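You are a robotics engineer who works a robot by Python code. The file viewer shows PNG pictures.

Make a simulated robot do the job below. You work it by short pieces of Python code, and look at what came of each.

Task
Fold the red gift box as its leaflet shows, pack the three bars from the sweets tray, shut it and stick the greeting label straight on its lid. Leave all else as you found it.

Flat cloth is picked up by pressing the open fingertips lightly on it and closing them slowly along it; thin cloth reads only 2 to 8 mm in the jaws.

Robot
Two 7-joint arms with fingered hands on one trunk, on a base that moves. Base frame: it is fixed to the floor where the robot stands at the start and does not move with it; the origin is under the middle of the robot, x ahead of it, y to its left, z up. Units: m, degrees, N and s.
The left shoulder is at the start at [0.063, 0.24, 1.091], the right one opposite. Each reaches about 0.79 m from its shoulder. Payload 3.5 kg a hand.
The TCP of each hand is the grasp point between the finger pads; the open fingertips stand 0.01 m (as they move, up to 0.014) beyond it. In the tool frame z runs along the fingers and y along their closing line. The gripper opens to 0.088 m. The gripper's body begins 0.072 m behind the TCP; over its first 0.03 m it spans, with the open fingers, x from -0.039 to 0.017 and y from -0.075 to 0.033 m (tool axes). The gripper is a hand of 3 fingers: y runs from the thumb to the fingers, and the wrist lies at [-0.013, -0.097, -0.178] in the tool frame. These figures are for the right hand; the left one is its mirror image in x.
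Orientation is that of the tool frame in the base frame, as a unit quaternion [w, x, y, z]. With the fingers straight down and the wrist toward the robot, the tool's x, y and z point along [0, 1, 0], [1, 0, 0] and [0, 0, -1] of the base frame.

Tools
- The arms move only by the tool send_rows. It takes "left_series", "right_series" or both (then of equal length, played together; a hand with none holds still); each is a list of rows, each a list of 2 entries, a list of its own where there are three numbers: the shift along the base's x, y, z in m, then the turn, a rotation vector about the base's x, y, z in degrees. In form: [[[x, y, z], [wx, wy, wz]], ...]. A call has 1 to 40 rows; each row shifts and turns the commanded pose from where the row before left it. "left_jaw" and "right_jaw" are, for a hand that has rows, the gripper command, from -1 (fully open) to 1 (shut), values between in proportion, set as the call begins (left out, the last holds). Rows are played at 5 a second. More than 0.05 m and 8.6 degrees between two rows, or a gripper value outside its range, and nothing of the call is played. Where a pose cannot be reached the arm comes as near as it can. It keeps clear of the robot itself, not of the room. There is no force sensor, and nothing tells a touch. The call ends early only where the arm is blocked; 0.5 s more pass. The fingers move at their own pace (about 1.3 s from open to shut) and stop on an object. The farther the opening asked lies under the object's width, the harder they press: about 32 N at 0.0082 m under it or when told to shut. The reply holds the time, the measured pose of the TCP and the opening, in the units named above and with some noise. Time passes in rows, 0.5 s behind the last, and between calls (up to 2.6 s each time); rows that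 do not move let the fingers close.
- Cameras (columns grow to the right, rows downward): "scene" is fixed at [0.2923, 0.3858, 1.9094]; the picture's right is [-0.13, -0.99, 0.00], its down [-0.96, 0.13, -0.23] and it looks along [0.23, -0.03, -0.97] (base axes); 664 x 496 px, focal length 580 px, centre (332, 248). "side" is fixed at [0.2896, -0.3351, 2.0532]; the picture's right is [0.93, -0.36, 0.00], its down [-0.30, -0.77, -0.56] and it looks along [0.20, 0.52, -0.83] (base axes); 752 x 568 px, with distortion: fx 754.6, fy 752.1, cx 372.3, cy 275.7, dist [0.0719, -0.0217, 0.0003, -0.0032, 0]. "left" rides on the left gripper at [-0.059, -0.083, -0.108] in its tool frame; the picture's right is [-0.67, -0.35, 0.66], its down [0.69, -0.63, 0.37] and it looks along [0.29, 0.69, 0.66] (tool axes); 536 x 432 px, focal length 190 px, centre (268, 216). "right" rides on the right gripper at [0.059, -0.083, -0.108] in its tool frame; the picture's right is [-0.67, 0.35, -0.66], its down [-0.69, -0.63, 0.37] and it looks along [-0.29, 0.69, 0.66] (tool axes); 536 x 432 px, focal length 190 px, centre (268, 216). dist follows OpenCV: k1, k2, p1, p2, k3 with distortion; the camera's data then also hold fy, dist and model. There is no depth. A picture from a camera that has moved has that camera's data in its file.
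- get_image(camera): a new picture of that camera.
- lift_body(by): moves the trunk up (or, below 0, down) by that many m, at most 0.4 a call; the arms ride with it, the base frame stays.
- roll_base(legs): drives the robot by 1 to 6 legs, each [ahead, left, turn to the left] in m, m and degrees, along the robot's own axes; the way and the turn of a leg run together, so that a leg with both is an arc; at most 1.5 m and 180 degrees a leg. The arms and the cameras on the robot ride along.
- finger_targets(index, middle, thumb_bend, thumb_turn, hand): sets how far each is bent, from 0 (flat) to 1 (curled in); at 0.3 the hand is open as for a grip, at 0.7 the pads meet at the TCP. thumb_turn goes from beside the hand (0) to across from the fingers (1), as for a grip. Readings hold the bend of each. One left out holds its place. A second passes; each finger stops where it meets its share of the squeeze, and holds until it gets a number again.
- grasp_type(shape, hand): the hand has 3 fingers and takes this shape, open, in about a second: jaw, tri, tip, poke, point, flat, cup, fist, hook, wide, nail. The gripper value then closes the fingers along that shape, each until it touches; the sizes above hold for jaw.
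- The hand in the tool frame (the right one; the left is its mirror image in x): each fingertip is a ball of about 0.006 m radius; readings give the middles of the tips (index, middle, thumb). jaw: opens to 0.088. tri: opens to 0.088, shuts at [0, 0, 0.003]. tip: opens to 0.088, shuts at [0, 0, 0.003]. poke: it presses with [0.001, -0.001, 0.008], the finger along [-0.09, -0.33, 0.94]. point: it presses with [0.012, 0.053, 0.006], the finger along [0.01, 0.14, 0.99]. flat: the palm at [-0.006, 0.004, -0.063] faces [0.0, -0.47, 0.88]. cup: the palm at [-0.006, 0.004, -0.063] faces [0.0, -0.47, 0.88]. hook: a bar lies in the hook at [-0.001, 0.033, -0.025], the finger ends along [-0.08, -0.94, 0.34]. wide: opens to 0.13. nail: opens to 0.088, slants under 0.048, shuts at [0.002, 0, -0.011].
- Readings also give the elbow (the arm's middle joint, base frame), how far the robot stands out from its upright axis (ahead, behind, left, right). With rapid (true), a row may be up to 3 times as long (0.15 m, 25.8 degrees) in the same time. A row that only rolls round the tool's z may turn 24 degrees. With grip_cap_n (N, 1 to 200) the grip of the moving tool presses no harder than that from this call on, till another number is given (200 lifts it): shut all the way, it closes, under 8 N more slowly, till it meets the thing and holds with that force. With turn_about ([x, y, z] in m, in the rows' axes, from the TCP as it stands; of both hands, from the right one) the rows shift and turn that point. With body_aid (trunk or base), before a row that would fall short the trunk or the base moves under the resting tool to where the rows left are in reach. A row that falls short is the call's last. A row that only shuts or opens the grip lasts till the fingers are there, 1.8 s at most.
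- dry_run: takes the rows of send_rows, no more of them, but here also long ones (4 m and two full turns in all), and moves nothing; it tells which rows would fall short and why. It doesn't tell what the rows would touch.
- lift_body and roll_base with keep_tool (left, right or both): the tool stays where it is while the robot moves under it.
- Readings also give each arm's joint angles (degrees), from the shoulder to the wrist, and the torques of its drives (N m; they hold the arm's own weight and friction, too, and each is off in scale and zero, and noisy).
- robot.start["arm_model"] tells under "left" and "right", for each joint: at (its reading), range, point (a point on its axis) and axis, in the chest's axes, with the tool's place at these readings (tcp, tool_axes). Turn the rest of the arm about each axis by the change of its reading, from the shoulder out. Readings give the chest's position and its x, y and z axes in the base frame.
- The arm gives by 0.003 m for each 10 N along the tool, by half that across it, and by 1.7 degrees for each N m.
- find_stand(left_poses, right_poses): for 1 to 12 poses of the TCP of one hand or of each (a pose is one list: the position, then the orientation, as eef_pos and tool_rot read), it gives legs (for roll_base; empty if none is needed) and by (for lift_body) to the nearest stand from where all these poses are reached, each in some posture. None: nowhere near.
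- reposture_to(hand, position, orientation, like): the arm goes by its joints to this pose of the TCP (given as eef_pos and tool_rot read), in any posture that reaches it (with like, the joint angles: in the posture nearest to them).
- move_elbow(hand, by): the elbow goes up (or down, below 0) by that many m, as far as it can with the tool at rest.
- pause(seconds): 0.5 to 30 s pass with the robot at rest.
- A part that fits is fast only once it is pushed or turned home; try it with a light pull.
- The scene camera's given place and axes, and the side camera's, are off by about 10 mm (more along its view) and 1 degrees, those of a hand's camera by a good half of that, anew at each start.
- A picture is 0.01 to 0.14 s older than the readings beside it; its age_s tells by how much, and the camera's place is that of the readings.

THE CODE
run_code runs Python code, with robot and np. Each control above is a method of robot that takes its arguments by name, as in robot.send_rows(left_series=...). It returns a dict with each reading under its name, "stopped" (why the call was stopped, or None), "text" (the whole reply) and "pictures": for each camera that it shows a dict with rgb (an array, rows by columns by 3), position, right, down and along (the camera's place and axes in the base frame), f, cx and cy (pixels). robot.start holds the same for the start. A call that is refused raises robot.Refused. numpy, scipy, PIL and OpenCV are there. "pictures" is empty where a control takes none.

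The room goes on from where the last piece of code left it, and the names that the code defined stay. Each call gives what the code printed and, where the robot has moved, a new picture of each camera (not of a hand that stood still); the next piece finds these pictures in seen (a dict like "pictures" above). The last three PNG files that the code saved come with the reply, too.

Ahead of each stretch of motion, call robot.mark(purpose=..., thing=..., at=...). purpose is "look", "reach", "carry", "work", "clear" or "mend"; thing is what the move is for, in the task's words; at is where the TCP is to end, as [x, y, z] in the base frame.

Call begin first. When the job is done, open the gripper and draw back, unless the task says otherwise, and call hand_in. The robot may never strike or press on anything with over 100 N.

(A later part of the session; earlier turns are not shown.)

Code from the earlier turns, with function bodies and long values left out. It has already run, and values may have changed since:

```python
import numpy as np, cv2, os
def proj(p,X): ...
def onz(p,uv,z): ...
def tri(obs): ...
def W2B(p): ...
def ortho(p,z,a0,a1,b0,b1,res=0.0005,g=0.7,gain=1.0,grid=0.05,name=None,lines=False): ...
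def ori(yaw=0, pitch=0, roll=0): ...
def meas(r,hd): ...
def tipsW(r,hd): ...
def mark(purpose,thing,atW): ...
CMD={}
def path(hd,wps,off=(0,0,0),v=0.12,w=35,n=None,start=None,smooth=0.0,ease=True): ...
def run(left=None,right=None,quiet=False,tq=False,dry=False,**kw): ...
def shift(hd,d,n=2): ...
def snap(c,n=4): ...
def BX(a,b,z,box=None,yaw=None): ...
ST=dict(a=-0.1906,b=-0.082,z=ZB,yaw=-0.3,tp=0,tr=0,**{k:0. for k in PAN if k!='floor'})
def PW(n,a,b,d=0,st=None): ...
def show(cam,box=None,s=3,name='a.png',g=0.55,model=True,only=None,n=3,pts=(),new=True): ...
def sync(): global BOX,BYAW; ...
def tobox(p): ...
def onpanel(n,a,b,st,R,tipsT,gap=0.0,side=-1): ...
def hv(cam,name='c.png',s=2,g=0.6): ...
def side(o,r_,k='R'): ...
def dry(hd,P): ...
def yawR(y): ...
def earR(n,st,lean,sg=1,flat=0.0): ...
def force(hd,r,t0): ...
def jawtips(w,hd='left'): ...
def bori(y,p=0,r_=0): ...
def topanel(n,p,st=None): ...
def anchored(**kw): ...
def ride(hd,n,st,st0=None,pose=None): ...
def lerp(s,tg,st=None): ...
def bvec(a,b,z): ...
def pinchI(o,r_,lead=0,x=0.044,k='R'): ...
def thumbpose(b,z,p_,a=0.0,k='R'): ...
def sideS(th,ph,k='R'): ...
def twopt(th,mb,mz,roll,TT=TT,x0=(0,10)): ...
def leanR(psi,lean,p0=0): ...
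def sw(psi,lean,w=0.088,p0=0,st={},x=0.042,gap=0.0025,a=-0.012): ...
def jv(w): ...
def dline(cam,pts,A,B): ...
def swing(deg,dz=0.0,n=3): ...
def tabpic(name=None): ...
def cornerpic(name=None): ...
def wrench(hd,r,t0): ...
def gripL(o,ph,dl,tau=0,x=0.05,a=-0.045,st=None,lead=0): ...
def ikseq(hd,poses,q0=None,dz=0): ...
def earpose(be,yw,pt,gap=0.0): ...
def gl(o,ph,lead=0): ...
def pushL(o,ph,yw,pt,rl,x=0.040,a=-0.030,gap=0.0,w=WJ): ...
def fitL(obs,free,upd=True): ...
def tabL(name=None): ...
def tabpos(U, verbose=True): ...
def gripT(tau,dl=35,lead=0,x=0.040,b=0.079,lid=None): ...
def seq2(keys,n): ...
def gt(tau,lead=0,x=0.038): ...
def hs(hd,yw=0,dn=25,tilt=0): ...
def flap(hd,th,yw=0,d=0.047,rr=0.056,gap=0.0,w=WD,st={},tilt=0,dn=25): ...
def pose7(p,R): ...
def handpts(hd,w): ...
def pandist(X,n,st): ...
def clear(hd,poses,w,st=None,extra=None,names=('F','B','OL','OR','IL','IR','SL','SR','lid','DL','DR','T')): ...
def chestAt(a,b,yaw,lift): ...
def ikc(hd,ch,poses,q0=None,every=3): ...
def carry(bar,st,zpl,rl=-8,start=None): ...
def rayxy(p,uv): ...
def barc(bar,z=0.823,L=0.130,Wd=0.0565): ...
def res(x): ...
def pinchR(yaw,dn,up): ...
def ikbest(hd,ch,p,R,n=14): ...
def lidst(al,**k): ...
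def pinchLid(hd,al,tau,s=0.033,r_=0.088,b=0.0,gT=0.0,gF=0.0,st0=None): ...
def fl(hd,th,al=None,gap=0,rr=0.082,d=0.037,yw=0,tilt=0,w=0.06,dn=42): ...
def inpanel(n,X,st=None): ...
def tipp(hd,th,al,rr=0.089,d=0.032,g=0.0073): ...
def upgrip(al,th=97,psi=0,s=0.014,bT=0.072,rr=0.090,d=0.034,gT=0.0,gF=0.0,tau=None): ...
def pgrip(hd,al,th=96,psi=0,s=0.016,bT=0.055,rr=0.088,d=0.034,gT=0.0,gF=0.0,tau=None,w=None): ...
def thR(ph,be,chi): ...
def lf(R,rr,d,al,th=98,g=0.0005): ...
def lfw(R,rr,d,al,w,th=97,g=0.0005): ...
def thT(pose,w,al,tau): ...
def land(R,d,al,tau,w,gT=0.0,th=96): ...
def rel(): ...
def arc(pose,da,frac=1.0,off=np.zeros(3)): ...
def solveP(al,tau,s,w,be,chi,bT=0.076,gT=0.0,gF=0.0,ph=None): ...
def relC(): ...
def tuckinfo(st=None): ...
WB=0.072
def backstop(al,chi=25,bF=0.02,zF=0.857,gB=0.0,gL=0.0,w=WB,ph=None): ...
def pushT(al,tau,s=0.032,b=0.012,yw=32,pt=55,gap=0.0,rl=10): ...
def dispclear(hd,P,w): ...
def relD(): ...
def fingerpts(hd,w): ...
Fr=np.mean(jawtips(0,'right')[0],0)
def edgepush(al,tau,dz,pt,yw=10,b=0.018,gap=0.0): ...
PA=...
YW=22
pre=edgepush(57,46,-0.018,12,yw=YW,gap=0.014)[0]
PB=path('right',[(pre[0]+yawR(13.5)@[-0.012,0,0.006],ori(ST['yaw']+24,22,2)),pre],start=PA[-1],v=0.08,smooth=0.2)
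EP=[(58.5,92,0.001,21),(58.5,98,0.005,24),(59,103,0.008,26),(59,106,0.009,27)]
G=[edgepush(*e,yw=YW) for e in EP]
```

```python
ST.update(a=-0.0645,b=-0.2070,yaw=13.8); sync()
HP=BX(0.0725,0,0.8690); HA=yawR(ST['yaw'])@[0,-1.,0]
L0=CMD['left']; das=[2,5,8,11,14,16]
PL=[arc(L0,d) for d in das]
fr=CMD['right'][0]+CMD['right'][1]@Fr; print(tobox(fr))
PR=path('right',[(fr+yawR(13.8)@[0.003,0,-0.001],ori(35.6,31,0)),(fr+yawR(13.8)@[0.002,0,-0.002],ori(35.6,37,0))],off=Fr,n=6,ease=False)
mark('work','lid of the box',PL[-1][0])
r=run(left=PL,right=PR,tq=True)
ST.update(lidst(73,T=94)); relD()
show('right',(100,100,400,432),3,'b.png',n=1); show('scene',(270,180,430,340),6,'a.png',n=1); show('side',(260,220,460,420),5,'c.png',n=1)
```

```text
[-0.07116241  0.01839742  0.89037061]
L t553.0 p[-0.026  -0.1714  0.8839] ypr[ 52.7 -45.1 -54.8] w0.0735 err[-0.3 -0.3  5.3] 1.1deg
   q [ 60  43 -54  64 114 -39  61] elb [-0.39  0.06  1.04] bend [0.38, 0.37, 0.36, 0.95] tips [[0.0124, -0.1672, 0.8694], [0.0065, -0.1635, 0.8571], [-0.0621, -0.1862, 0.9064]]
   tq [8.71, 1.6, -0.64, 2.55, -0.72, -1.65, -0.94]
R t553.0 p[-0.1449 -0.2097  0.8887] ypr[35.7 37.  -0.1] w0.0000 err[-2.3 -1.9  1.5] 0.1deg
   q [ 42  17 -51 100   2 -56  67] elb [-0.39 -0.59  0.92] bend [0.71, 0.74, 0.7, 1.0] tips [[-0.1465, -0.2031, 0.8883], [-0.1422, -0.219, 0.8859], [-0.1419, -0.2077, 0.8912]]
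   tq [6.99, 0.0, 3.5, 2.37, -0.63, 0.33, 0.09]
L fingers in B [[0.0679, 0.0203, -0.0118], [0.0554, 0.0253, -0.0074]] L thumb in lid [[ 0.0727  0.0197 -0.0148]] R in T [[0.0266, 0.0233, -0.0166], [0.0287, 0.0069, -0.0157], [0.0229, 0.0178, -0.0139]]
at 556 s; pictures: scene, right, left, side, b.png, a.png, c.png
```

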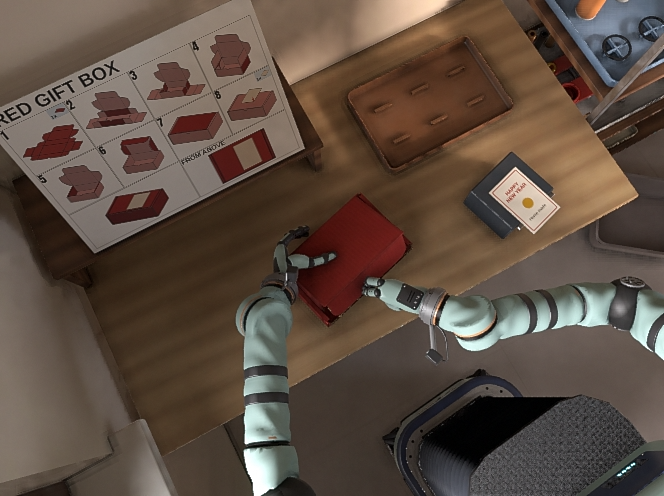

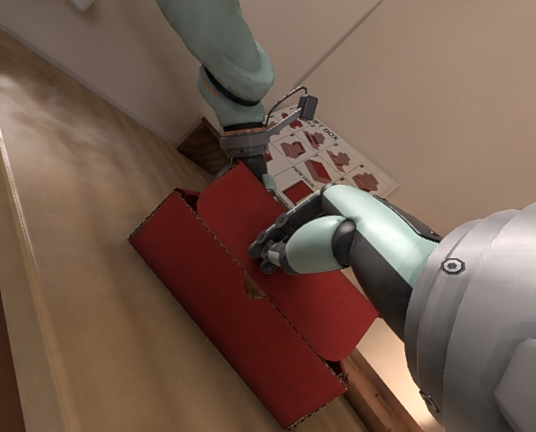

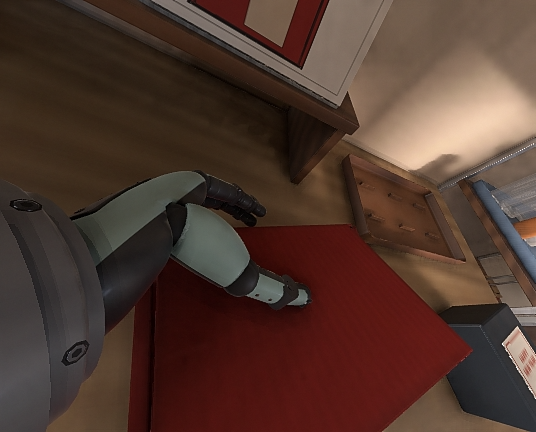

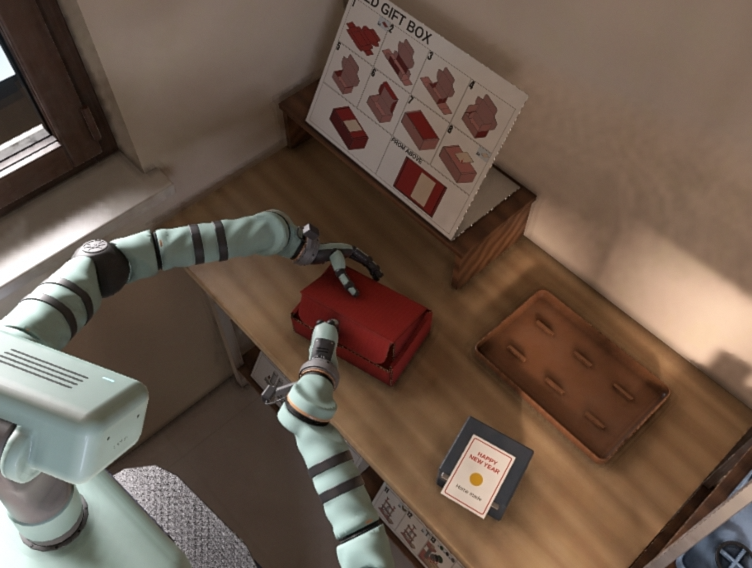

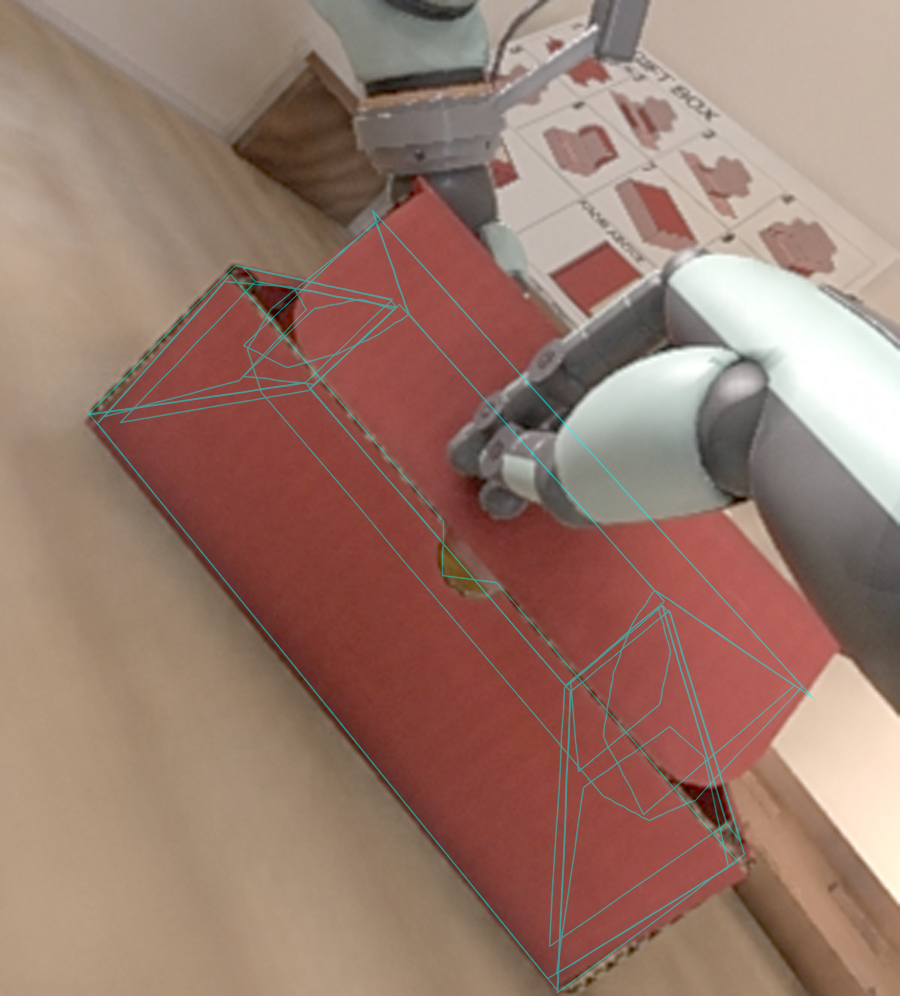

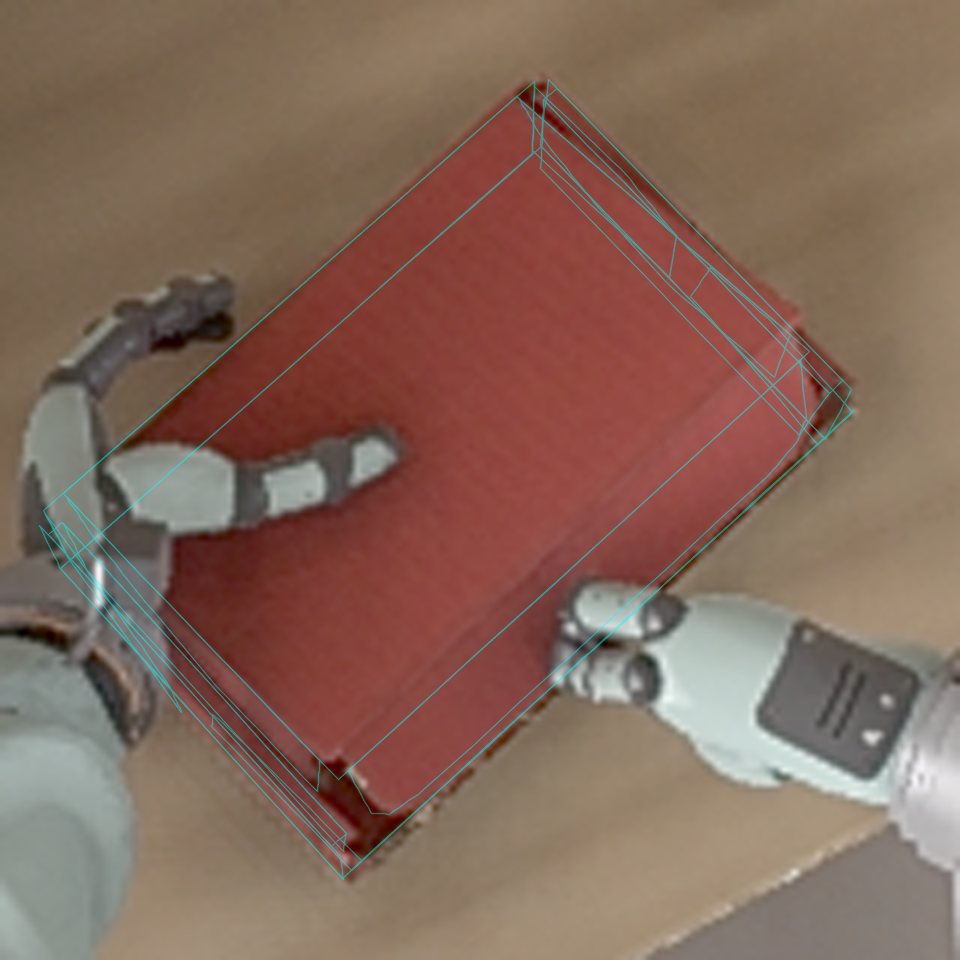

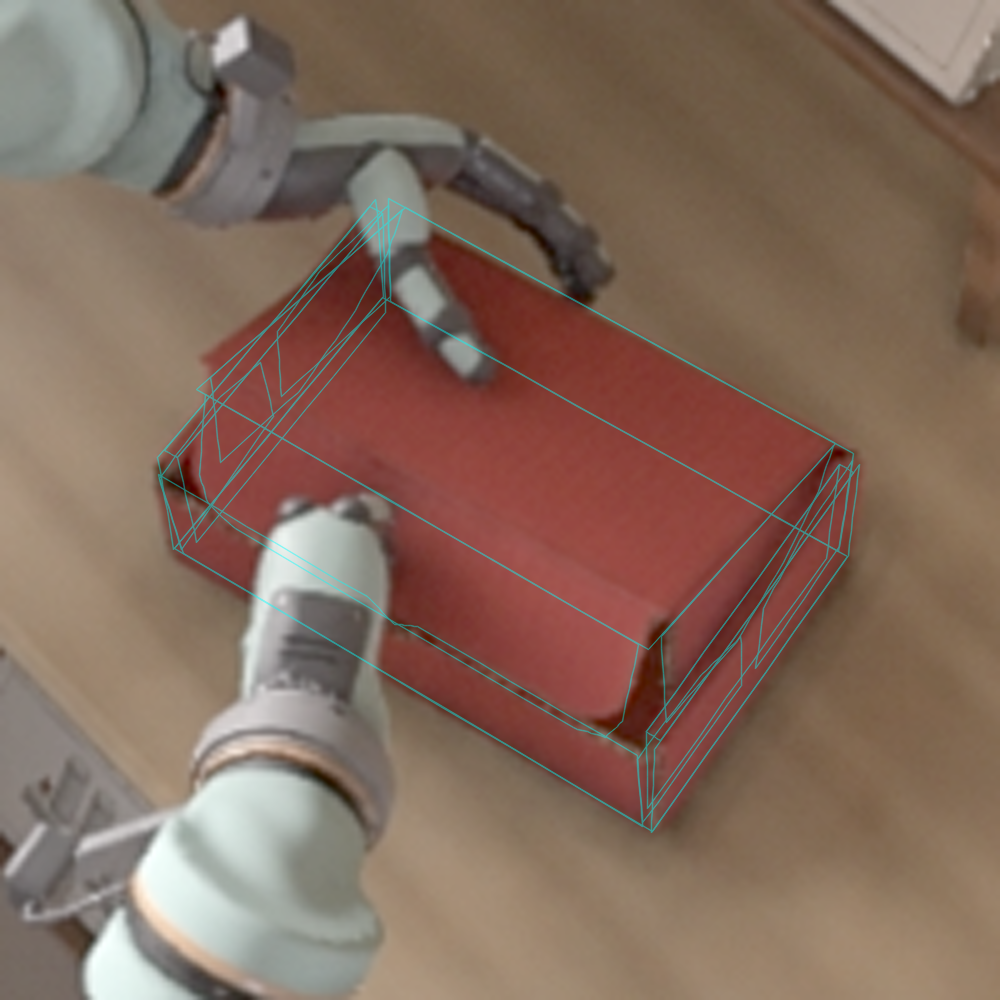

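```python
obs=[('right',(418,177),'lid',0.2735,0.097),('right',(228,272),'F',-0.137,0.105),('right',(748,868),'F',-0.137,-0.105),('right',(88,418),'floor',-0.0705,0.110),('right',(556,992),'floor',-0.0705,-0.110),('right',(452,590),'F',-0.126,0),
('side',(668,615),'lid',0.2735,-0.097),('side',(202,358),'lid',0.2735,0.097),('side',(853,455),'B',0.1385,-0.105),('scene',(803,313),'lid',0.2735,-0.097),('scene',(320,762),'lid',0.2735,0.097),('scene',(530,80),'B',0.1385,-0.105),('right',(668,782),'T',0.335,-0.068),('right',(312,372),'T',0.335,0.068)]
ST.update(lidst(65,T=94))
fitL(obs,['a','b','yaw','lid','T','F']); tuckinfo(); relD()
show('right',(160,170,360,400),5,'b.png',n=2,model=False,g=0.45); show('right',(160,170,360,400),5,'a.png',new=False,g=0.45)
```

```text
{'a': -0.064, 'b': -0.2083, 'yaw': 14.8768, 'lid': 69.0072, 'T': 77.9203, 'F': 83.4141} [-1.8  3.   0.1  2.8 -1.5  0.6 -1.   0.5  3.3  1.3 -1.7 -1.6 -0.4  0.5
  0.5  1.1  0.7 -1.2  0.1  0.6  2.4 -0.7 -0.1 -0.7  0.1 -2.6 -0.6 -2.2]
alpha 66.5 tau 77.9 tip [-0.0891 -0.      0.8762] rad 0.1617 Ftop [-0.0772 -0.      0.8691] rad 0.1498
L fingers in B [[0.068, 0.0201, -0.012], [0.0555, 0.0253, -0.0077]] L thumb in lid [[ 0.0737  0.0209 -0.0066]] R in T [[0.0455, 0.0262, -0.0008], [0.0473, 0.0098, 0.0006], [0.0411, 0.0207, 0.0001]]
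at 559 s; pictures: b.png, a.png
```

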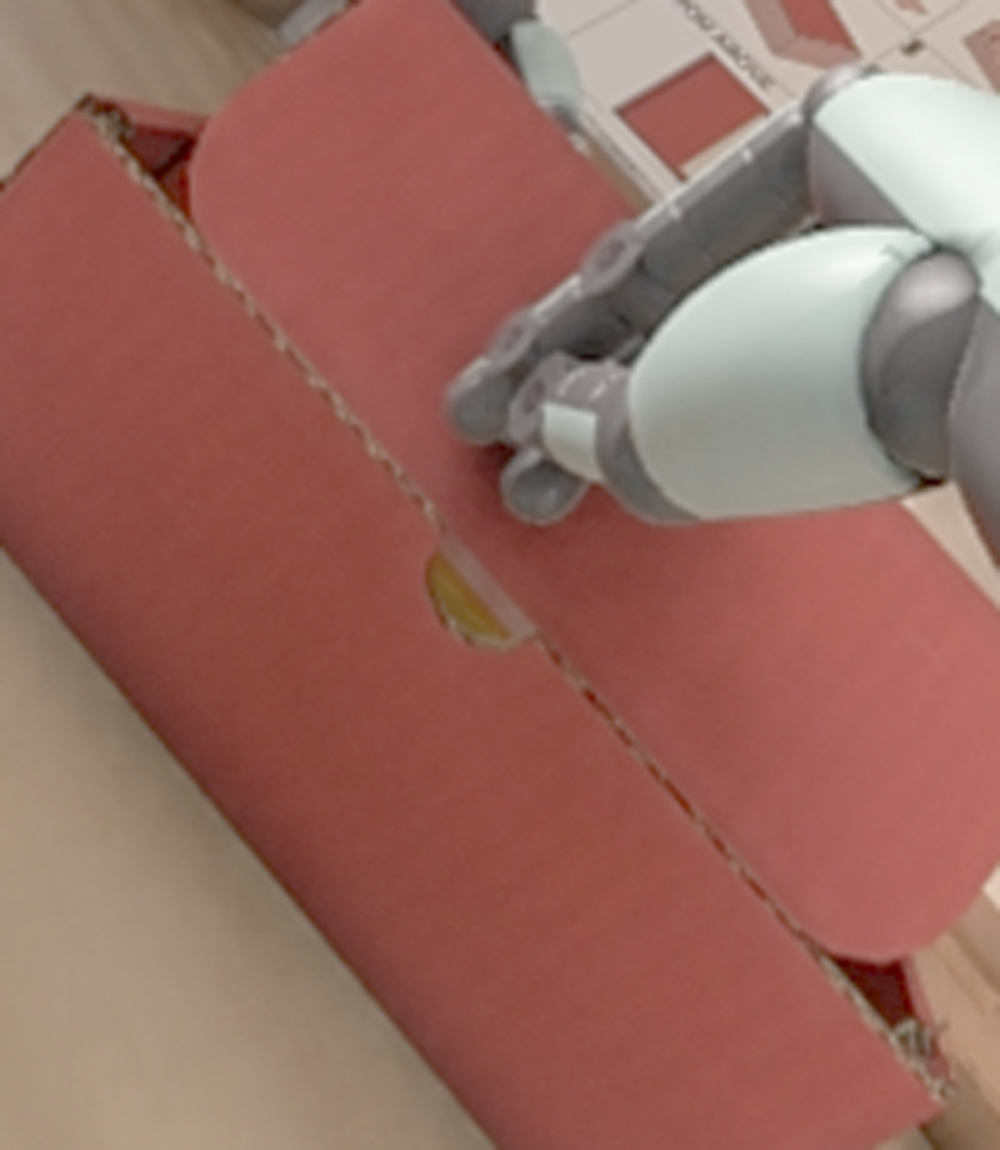

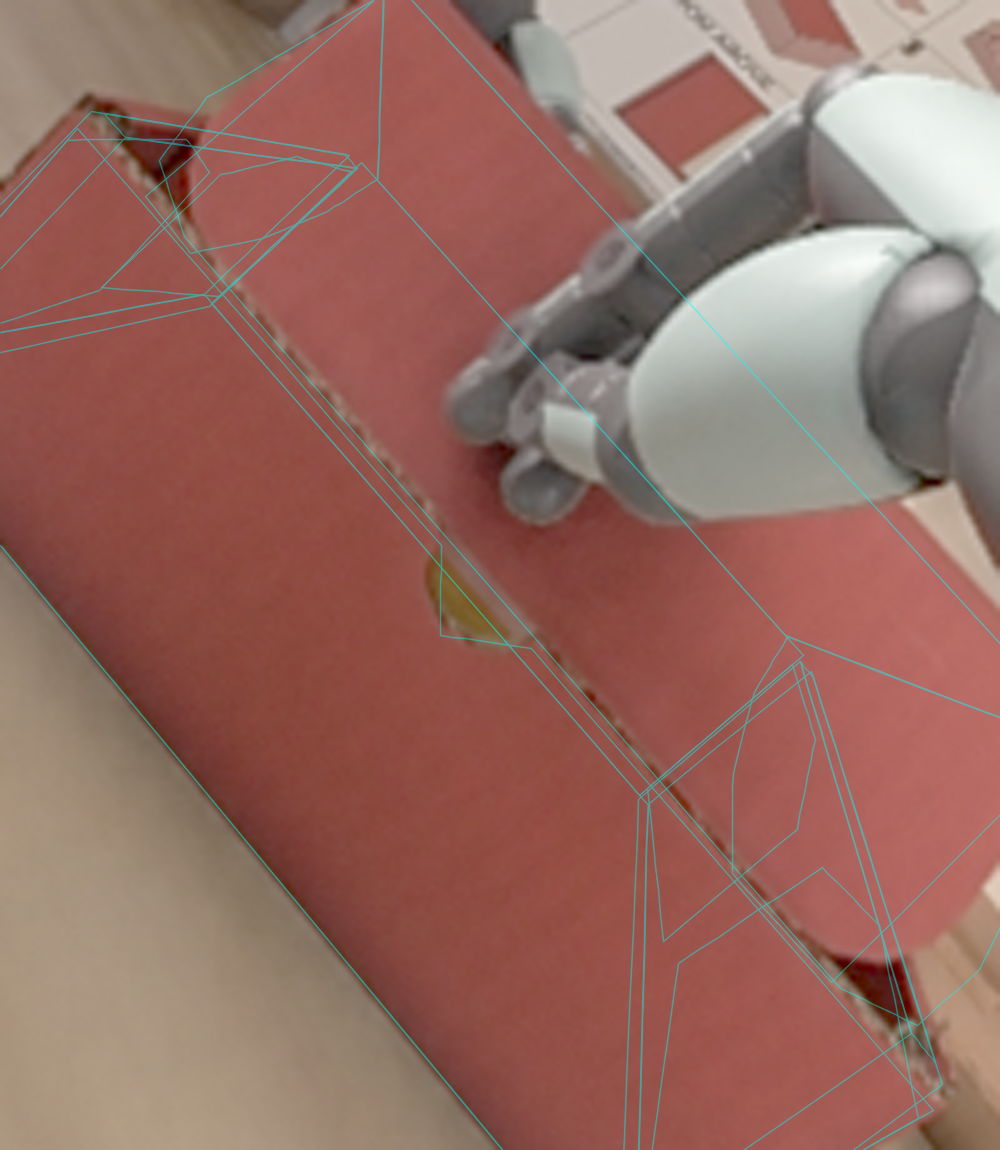

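```python
ST.update(a=-0.0640,b=-0.2075,yaw=14.2,F=85,T=91); ST.update(lidst(65)); sync()
fr=CMD['right'][0]+CMD['right'][1]@Fr
PL=[arc(L0,d) for d in (12,8,6,6,6)]
PR=path('right',[(fr+yawR(14.2)@[0.009,0,-0.001],ori(35.6,41,0))],off=Fr,n=4,ease=False); PR=[CMD['right']]+PR
r=run(left=PL,right=PR,tq=True)
ST.update(lidst(63,T=100)); relD()
show('right',(140,150,380,420),4,'b.png',n=1,g=0.45); show('scene',(270,180,430,340),6,'a.png',n=1,model=False)
```

```text
L t562.0 p[-0.0245 -0.1734  0.8846] ypr[ 60.3 -55.  -48.2] w0.0729 err[-0.7 -2.8  1.6] 0.2deg
   q [ 64  41 -55  58 120 -49  66] elb [-0.38  0.05  1.05] bend [0.38, 0.36, 0.37, 1.0] tips [[0.0113, -0.1698, 0.8642], [0.0055, -0.1651, 0.8531], [-0.0618, -0.1805, 0.9002]]
   tq [13.62, 5.21, 3.77, 2.74, 0.31, -0.19, -0.21]
R t562.0 p[-0.1371 -0.2088  0.8879] ypr[35.7 40.9 -0. ] w0.0000 err[-3.3 -3.2  2.2] 0.1deg
   q [ 41  16 -51  98  -6 -50  68] elb [-0.39 -0.59  0.92] bend [0.72, 0.75, 0.7, 1.0] tips [[-0.141, -0.2056, 0.8853], [-0.137, -0.2199, 0.8837], [-0.1333, -0.2085, 0.8921]]
   tq [6.75, 0.35, 3.43, 2.04, -0.53, 0.2, 0.09]
L fingers in B [[0.0627, 0.0181, -0.01], [0.0514, 0.0241, -0.006]] L thumb in lid [[0.0701 0.0257 0.0028]] R in T [[0.0526, 0.0207, -0.0115], [0.054, 0.0059, -0.0107], [0.0441, 0.0161, -0.007]]
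at 564 s; pictures: scene, right, left, side, b.png, a.png
```

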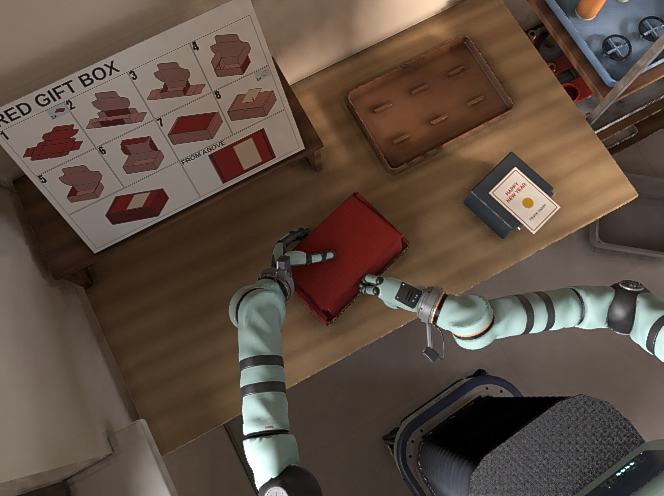

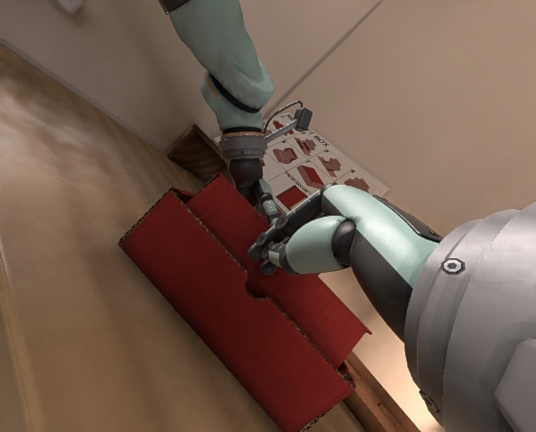

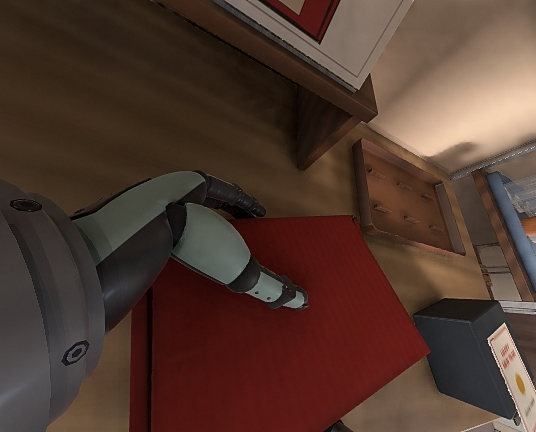

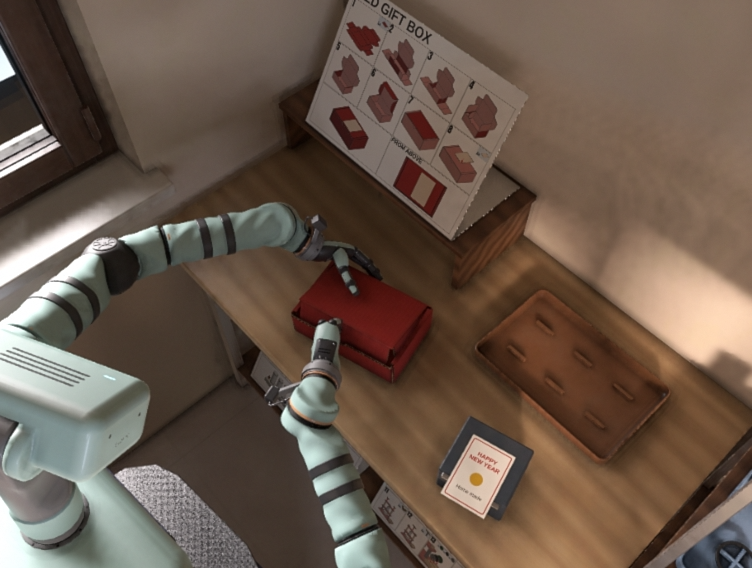

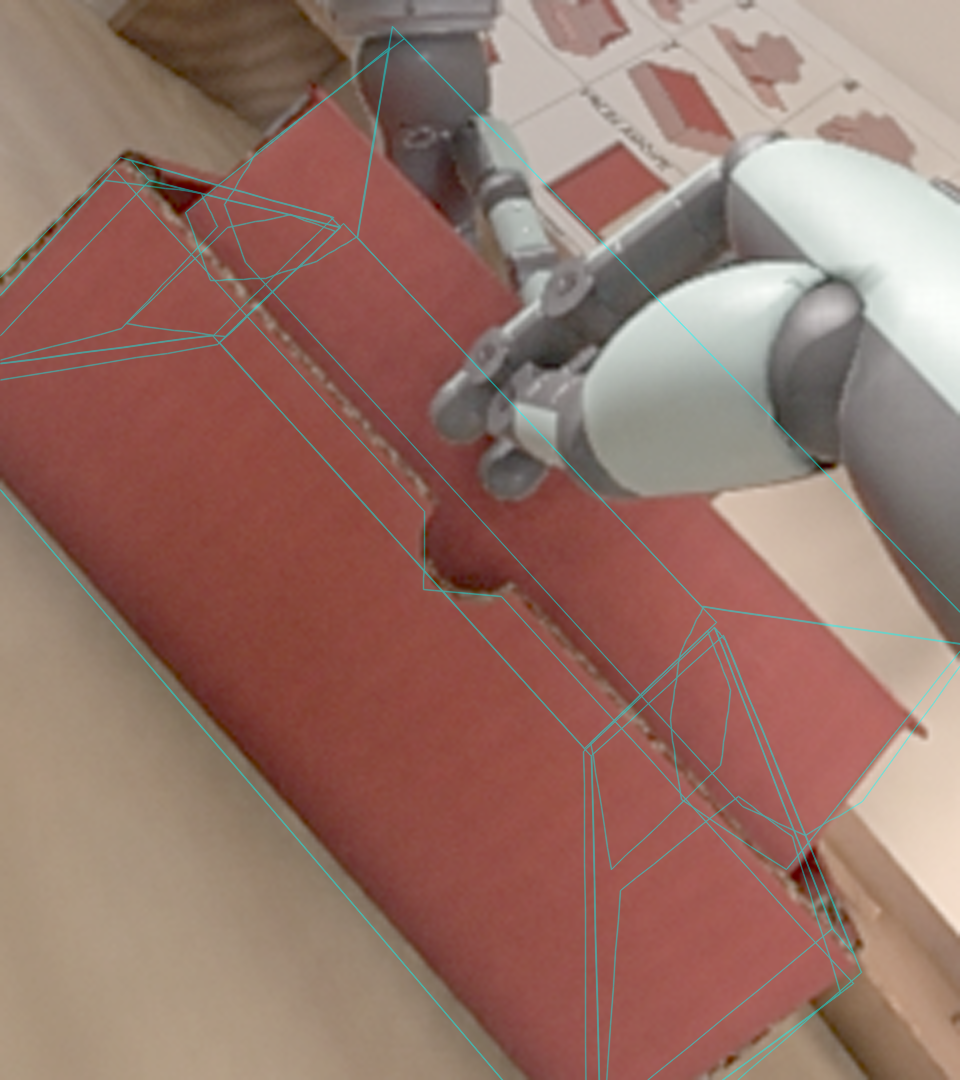

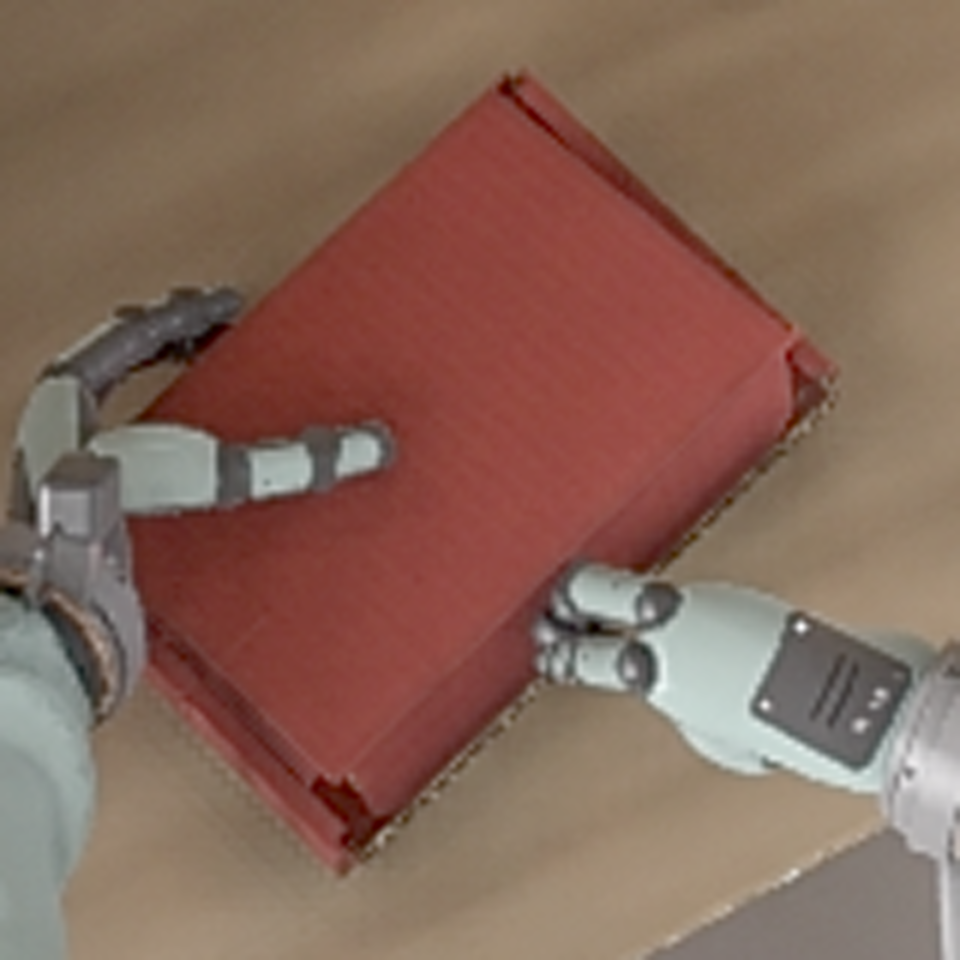

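```python
obs=[('right',(315,85),'lid',0.2735,0.097),('right',(118,162),'F',-0.137,0.105),('right',(862,970),'F',-0.137,-0.105),('right',(450,588),'F',-0.126,0),('right',(928,735),'lid',0.2735,-0.097),
('scene',(797,333),'lid',0.2735,-0.097),('scene',(312,780),'lid',0.2735,0.097),('scene',(512,75),'B',0.1385,-0.105),('scene',(838,392),'F',-0.137,-0.105),('scene',(350,876),'F',-0.137,0.105)]
ST.update(lidst(73,T=95))
fitL(obs,['a','b','yaw','lid']); tuckinfo(); relD()
sched=[(72,29,0),(76,32,0),(80,35,0),(84,38,0),(88,40,-0.001),(90,41,-0.002),(90,41,-0.005)]
B_=[backstop(al,chi,bF=0.022,zF=0.858,gB=-0.0005,gL=g) for al,chi,g in sched]
PL=[b[0] for b in B_]; print([np.round(b[2],4).tolist() for b in B_]); print(np.round(PL[0][0]-CMD['left'][0],4))
clear('left',PL,WB,[b[3] for b in B_],names=('B','lid','OL','SL'))
for x in ikseq('left',PL)[::3]: print('  ',x)
```

```text
{'a': -0.0615, 'b': -0.2066, 'yaw': 15.1006, 'lid': 75.8401} [-0.1  0.2  0.5  2.8 -3.5 -0.9 -5.2 -0.1  0.6 -0.4  0.7  0.7  4.7 -0.9
  1.3 -0.6  1.4  0.3  2.5 -3.7]
alpha 73.3 tau 95 tip [-0.0717  0.      0.8499] rad 0.1457 Ftop [-0.0754  0.      0.8692] rad 0.1479
L fingers in B [[0.0626, 0.0166, -0.0077], [0.0513, 0.0226, -0.0037]] L thumb in lid [[ 0.0716  0.0253 -0.0092]] R in T [[0.0278, 0.0216, -0.0144], [0.0294, 0.0068, -0.0139], [0.0198, 0.0169, -0.0092]]
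[[0.0686, 0.0228, -0.0075], [0.0694, 0.0226, -0.0075], [0.0704, 0.0225, -0.0075], [0.0714, 0.0223, -0.0075], [0.0728, 0.0222, -0.0065], [0.0737, 0.0222, -0.0055], [0.0745, 0.0222, -0.0025]]
[ 0.0014 -0.0008 -0.003 ]
left {'B': '-1@5/5', 'lid': '-7@6/10', 'OL': '22@0/14', 'SL': '18@0/9'}
   (array([ 63,  42, -56,  61, 115, -43,  65]), np.float64(0.0), 48, array([-0.38,  0.05,  1.05]), array([-0.11, -0.03,  0.99]))
   (array([ 65,  44, -62,  67, 101, -37,  68]), np.float64(0.0), 63, array([-0.38,  0.06,  1.06]), array([-0.13, -0.05,  1.  ]))
   (array([ 64,  46, -65,  73,  83, -29,  75]), np.float64(0.0), 69, array([-0.39,  0.07,  1.06]), array([-0.14, -0.06,  0.99]))
at 564 s; pictures: none, as the robot has not moved
```

```python
B_=[backstop(al,chi,bF=0.021,zF=0.858,gB=-0.002,gL=g) for al,chi,g in sched]
PL=[b[0] for b in B_]; PL=[PL[0]]+PL+[PL[-1]]
PR=path('right',[(CMD['right'][0]+yawR(15)@[-0.05,-0.012,0.008],ori(44,52,7))],n=6)
mark('work','lid of the box',PL[-1][0])
r=run(left=PL,right=PR,right_jaw=jv(0.034),tq=True)
ST.update(lidst(90,T=88)); relD()
show('right',(100,130,400,432),3.3,'b.png',n=1,g=0.45); show('scene',(270,180,430,340),6,'a.png',n=1); show('left',(100,100,500,432),2.6,'c.png',n=1)
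```

```text
L t567.2 p[-0.032  -0.1773  0.8687] ypr[ 25.7 -14.  -48.1] w0.0707 err[-1.5 -1.8  1.1] 0.4deg
   q [ 64  47 -66  75  81 -29  79] elb [-0.39  0.07  1.06] bend [0.38, 0.37, 0.38, 0.98] tips [[0.0086, -0.1717, 0.8632], [0.0054, -0.1635, 0.8521], [-0.0717, -0.1901, 0.8747]]
   tq [10.99, 4.79, 2.21, 0.97, -0.29, -0.73, -0.5]
R t567.2 p[-0.179  -0.2331  0.8949] ypr[43.8 51.9  6.9] w0.0298 err[-0.  -3.   1.2] 0.3deg
   q [ 30  22 -49 106 -23 -30  74] elb [-0.44 -0.64  0.89] bend [0.55, 0.54, 0.57, 1.0] tips [[-0.1692, -0.2189, 0.9106], [-0.1593, -0.2303, 0.9103], [-0.1891, -0.239, 0.8749]]
   tq [6.07, 0.32, 2.63, 2.93, -0.36, 0.32, 0.08]
L fingers in B [[0.0614, 0.0154, -0.0046], [0.0503, 0.0242, -0.0041]] L thumb in lid [[ 0.078   0.0186 -0.0037]] R in T [[-0.0381, 0.0161, -0.046], [-0.038, 0.0025, -0.0395], [-0.0016, 0.002, -0.0693]]
at 567 s; pictures: scene, right, left, side, b.png, a.png, c.png
```

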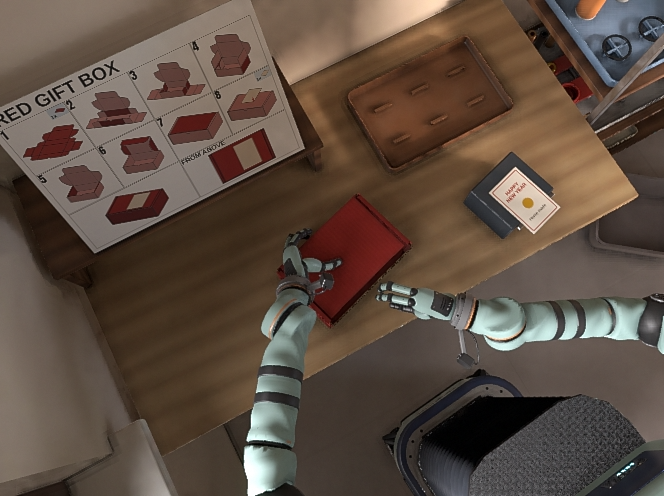

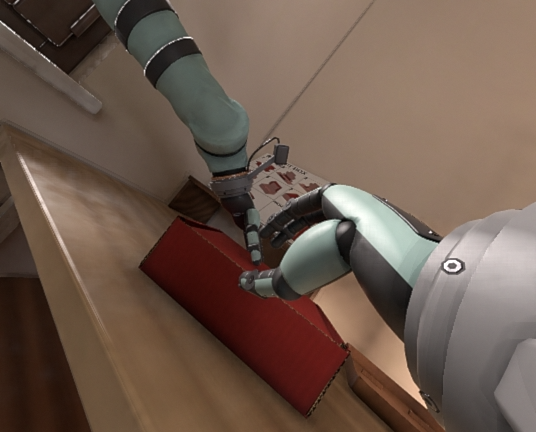

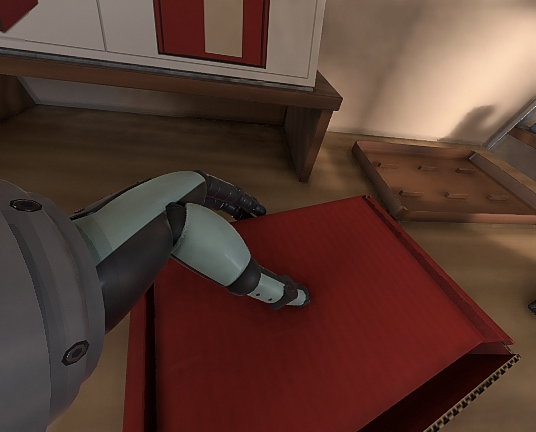

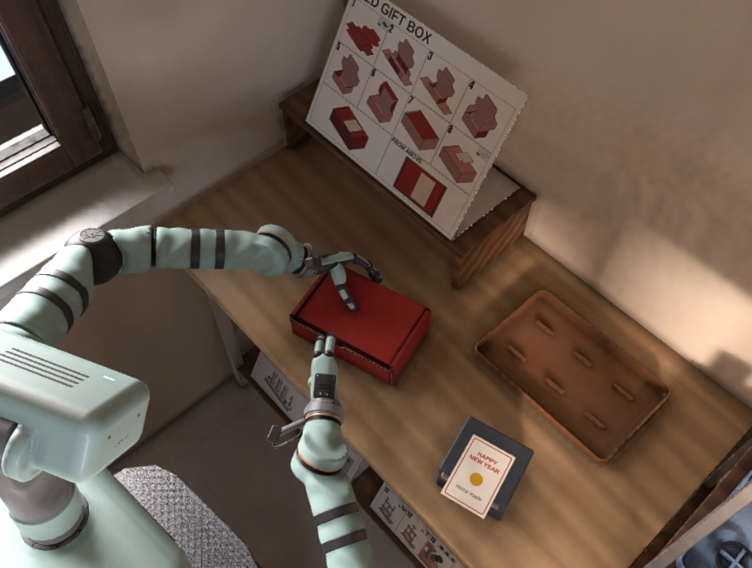

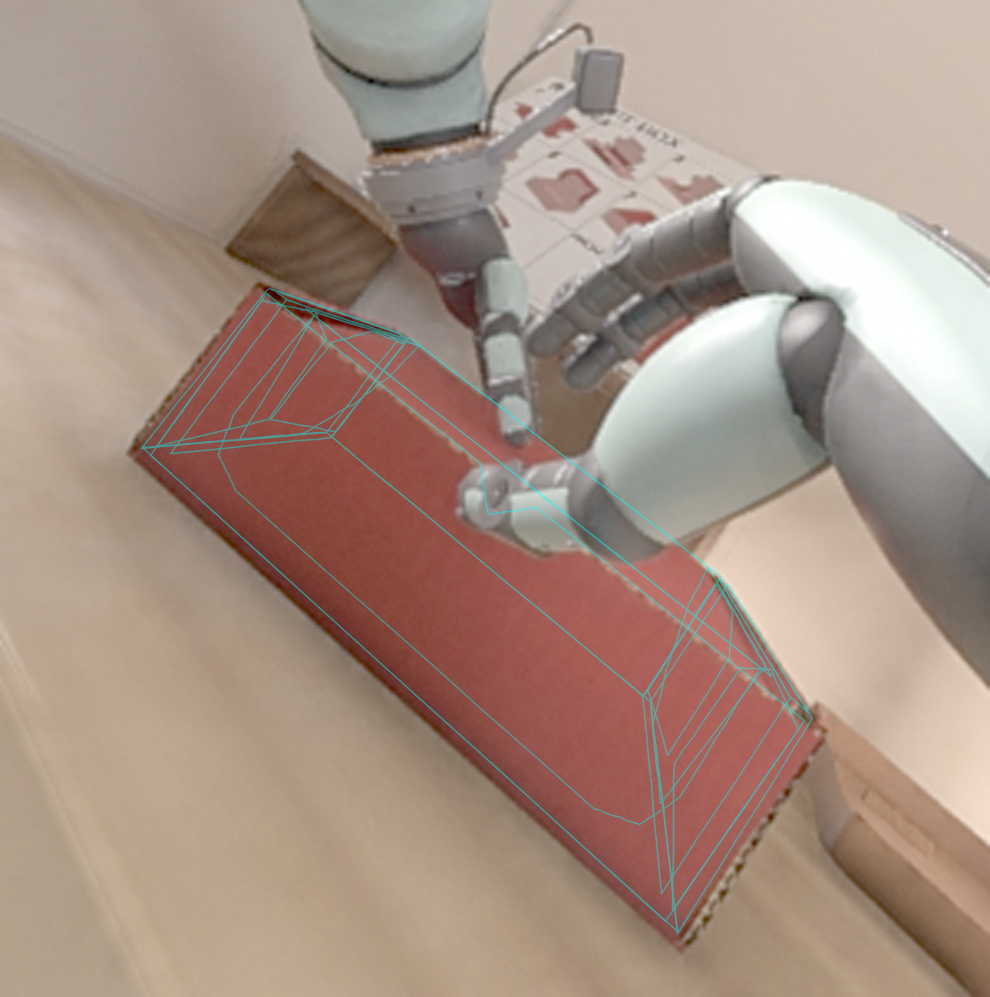

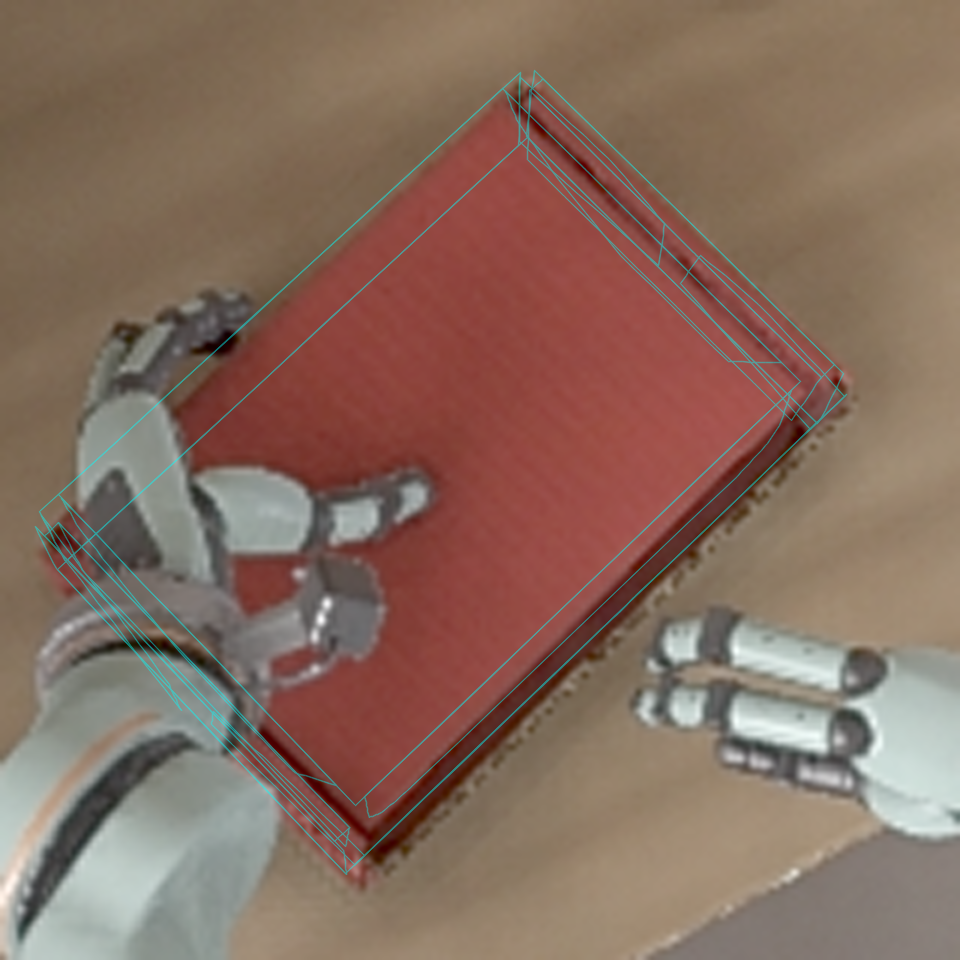

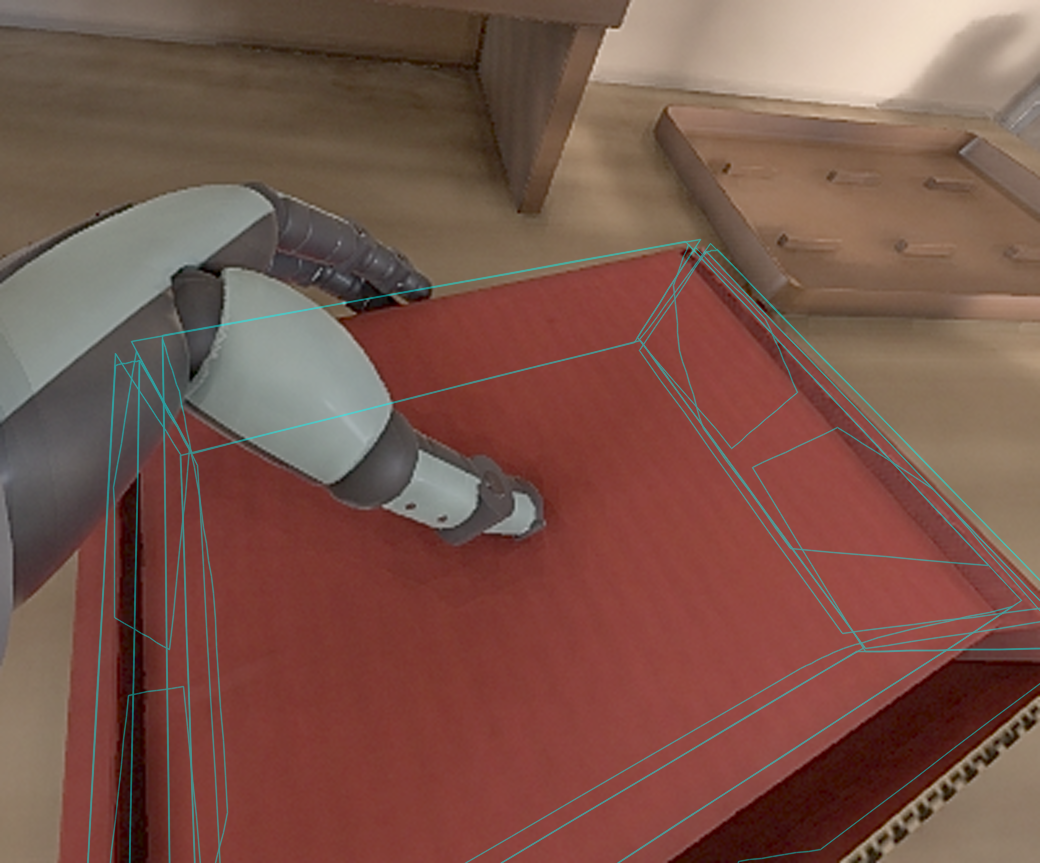

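```python
import inspect
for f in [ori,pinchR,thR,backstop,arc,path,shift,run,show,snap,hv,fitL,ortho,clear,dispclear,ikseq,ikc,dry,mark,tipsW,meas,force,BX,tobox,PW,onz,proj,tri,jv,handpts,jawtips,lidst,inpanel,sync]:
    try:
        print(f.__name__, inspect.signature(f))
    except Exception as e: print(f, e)
print(ST)
print(CMD)
```

```text
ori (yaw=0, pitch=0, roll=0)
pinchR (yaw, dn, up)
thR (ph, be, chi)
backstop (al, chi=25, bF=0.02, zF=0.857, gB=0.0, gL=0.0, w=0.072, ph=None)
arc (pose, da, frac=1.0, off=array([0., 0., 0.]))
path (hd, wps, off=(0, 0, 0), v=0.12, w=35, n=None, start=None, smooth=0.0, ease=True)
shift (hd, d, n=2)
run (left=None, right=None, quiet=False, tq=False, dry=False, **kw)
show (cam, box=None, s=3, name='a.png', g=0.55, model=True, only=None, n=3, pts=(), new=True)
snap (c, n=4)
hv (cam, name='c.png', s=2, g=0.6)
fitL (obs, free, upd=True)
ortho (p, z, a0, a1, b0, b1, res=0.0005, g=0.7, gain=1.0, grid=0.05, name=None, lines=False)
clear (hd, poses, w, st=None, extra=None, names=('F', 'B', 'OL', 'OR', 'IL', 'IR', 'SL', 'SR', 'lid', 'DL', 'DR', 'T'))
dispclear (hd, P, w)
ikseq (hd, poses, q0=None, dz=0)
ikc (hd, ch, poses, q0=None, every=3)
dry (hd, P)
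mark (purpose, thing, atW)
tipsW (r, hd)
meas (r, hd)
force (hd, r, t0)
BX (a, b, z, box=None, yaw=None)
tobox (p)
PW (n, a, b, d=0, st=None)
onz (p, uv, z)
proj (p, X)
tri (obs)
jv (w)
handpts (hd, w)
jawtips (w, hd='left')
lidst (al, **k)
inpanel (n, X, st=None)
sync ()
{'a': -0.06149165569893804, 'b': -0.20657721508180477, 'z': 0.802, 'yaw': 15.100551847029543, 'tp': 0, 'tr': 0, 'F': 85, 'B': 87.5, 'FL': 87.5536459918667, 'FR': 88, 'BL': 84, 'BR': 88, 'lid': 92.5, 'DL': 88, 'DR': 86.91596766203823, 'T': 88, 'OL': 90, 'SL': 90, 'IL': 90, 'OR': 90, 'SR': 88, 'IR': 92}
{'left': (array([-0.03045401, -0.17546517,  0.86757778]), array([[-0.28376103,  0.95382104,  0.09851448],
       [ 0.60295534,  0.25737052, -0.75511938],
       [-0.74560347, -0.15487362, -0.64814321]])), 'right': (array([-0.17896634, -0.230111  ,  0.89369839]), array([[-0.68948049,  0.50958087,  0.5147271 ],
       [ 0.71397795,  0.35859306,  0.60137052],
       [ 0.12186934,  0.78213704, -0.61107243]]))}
at 567 s; pictures: none, as the robot has not moved
```

```python
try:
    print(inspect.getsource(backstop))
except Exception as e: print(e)
p=snap('scene',1); 
print(p.keys())
c=proj(p,W2B(BX(0,0,0.85))); print(c)
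show('scene',(int(c[0])-110,int(c[1])-90,int(c[0])+110,int(c[1])+90),s=4,name='a.png',model=False,n=1)
p=snap('side',1); c=proj(p,W2B(BX(0,0,0.85))); print(c)
show('side',(int(c[0])-120,int(c[1])-100,int(c[0])+120,int(c[1])+100),s=4,name='b.png',model=False,n=1)
hv('right','c.png')
```

```text
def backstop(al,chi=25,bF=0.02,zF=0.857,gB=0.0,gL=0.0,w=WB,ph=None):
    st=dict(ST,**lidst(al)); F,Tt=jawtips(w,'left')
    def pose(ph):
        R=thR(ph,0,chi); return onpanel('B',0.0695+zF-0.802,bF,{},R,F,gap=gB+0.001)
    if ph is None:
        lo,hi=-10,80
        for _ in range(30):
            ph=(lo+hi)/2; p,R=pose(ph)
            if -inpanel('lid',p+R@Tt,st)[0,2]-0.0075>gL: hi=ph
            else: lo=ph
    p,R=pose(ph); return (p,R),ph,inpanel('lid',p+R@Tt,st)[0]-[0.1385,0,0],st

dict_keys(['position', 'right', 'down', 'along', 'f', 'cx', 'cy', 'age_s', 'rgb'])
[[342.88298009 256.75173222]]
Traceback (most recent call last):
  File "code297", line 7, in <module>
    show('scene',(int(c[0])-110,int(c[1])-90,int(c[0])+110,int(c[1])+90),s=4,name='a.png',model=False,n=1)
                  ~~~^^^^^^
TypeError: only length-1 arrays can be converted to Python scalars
at 567 s; pictures: none, as the robot has not moved
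```

```python
p=snap('scene',1); c=proj(p,W2B(BX(0,0,0.85)))[0]
show('scene',(int(c[0])-110,int(c[1])-90,int(c[0])+110,int(c[1])+90),s=4,name='a.png',model=False,n=1)
p=snap('side',1); c=proj(p,W2B(BX(0,0,0.85)))[0]; print(c)
show('side',(int(c[0])-120,int(c[1])-100,int(c[0])+120,int(c[1])+100),s=4,name='b.png',model=False,n=1)
hv('right','c.png')
```

```text
[362.35214278 316.05826329]
at 567 s; pictures: a.png, b.png, c.png
```

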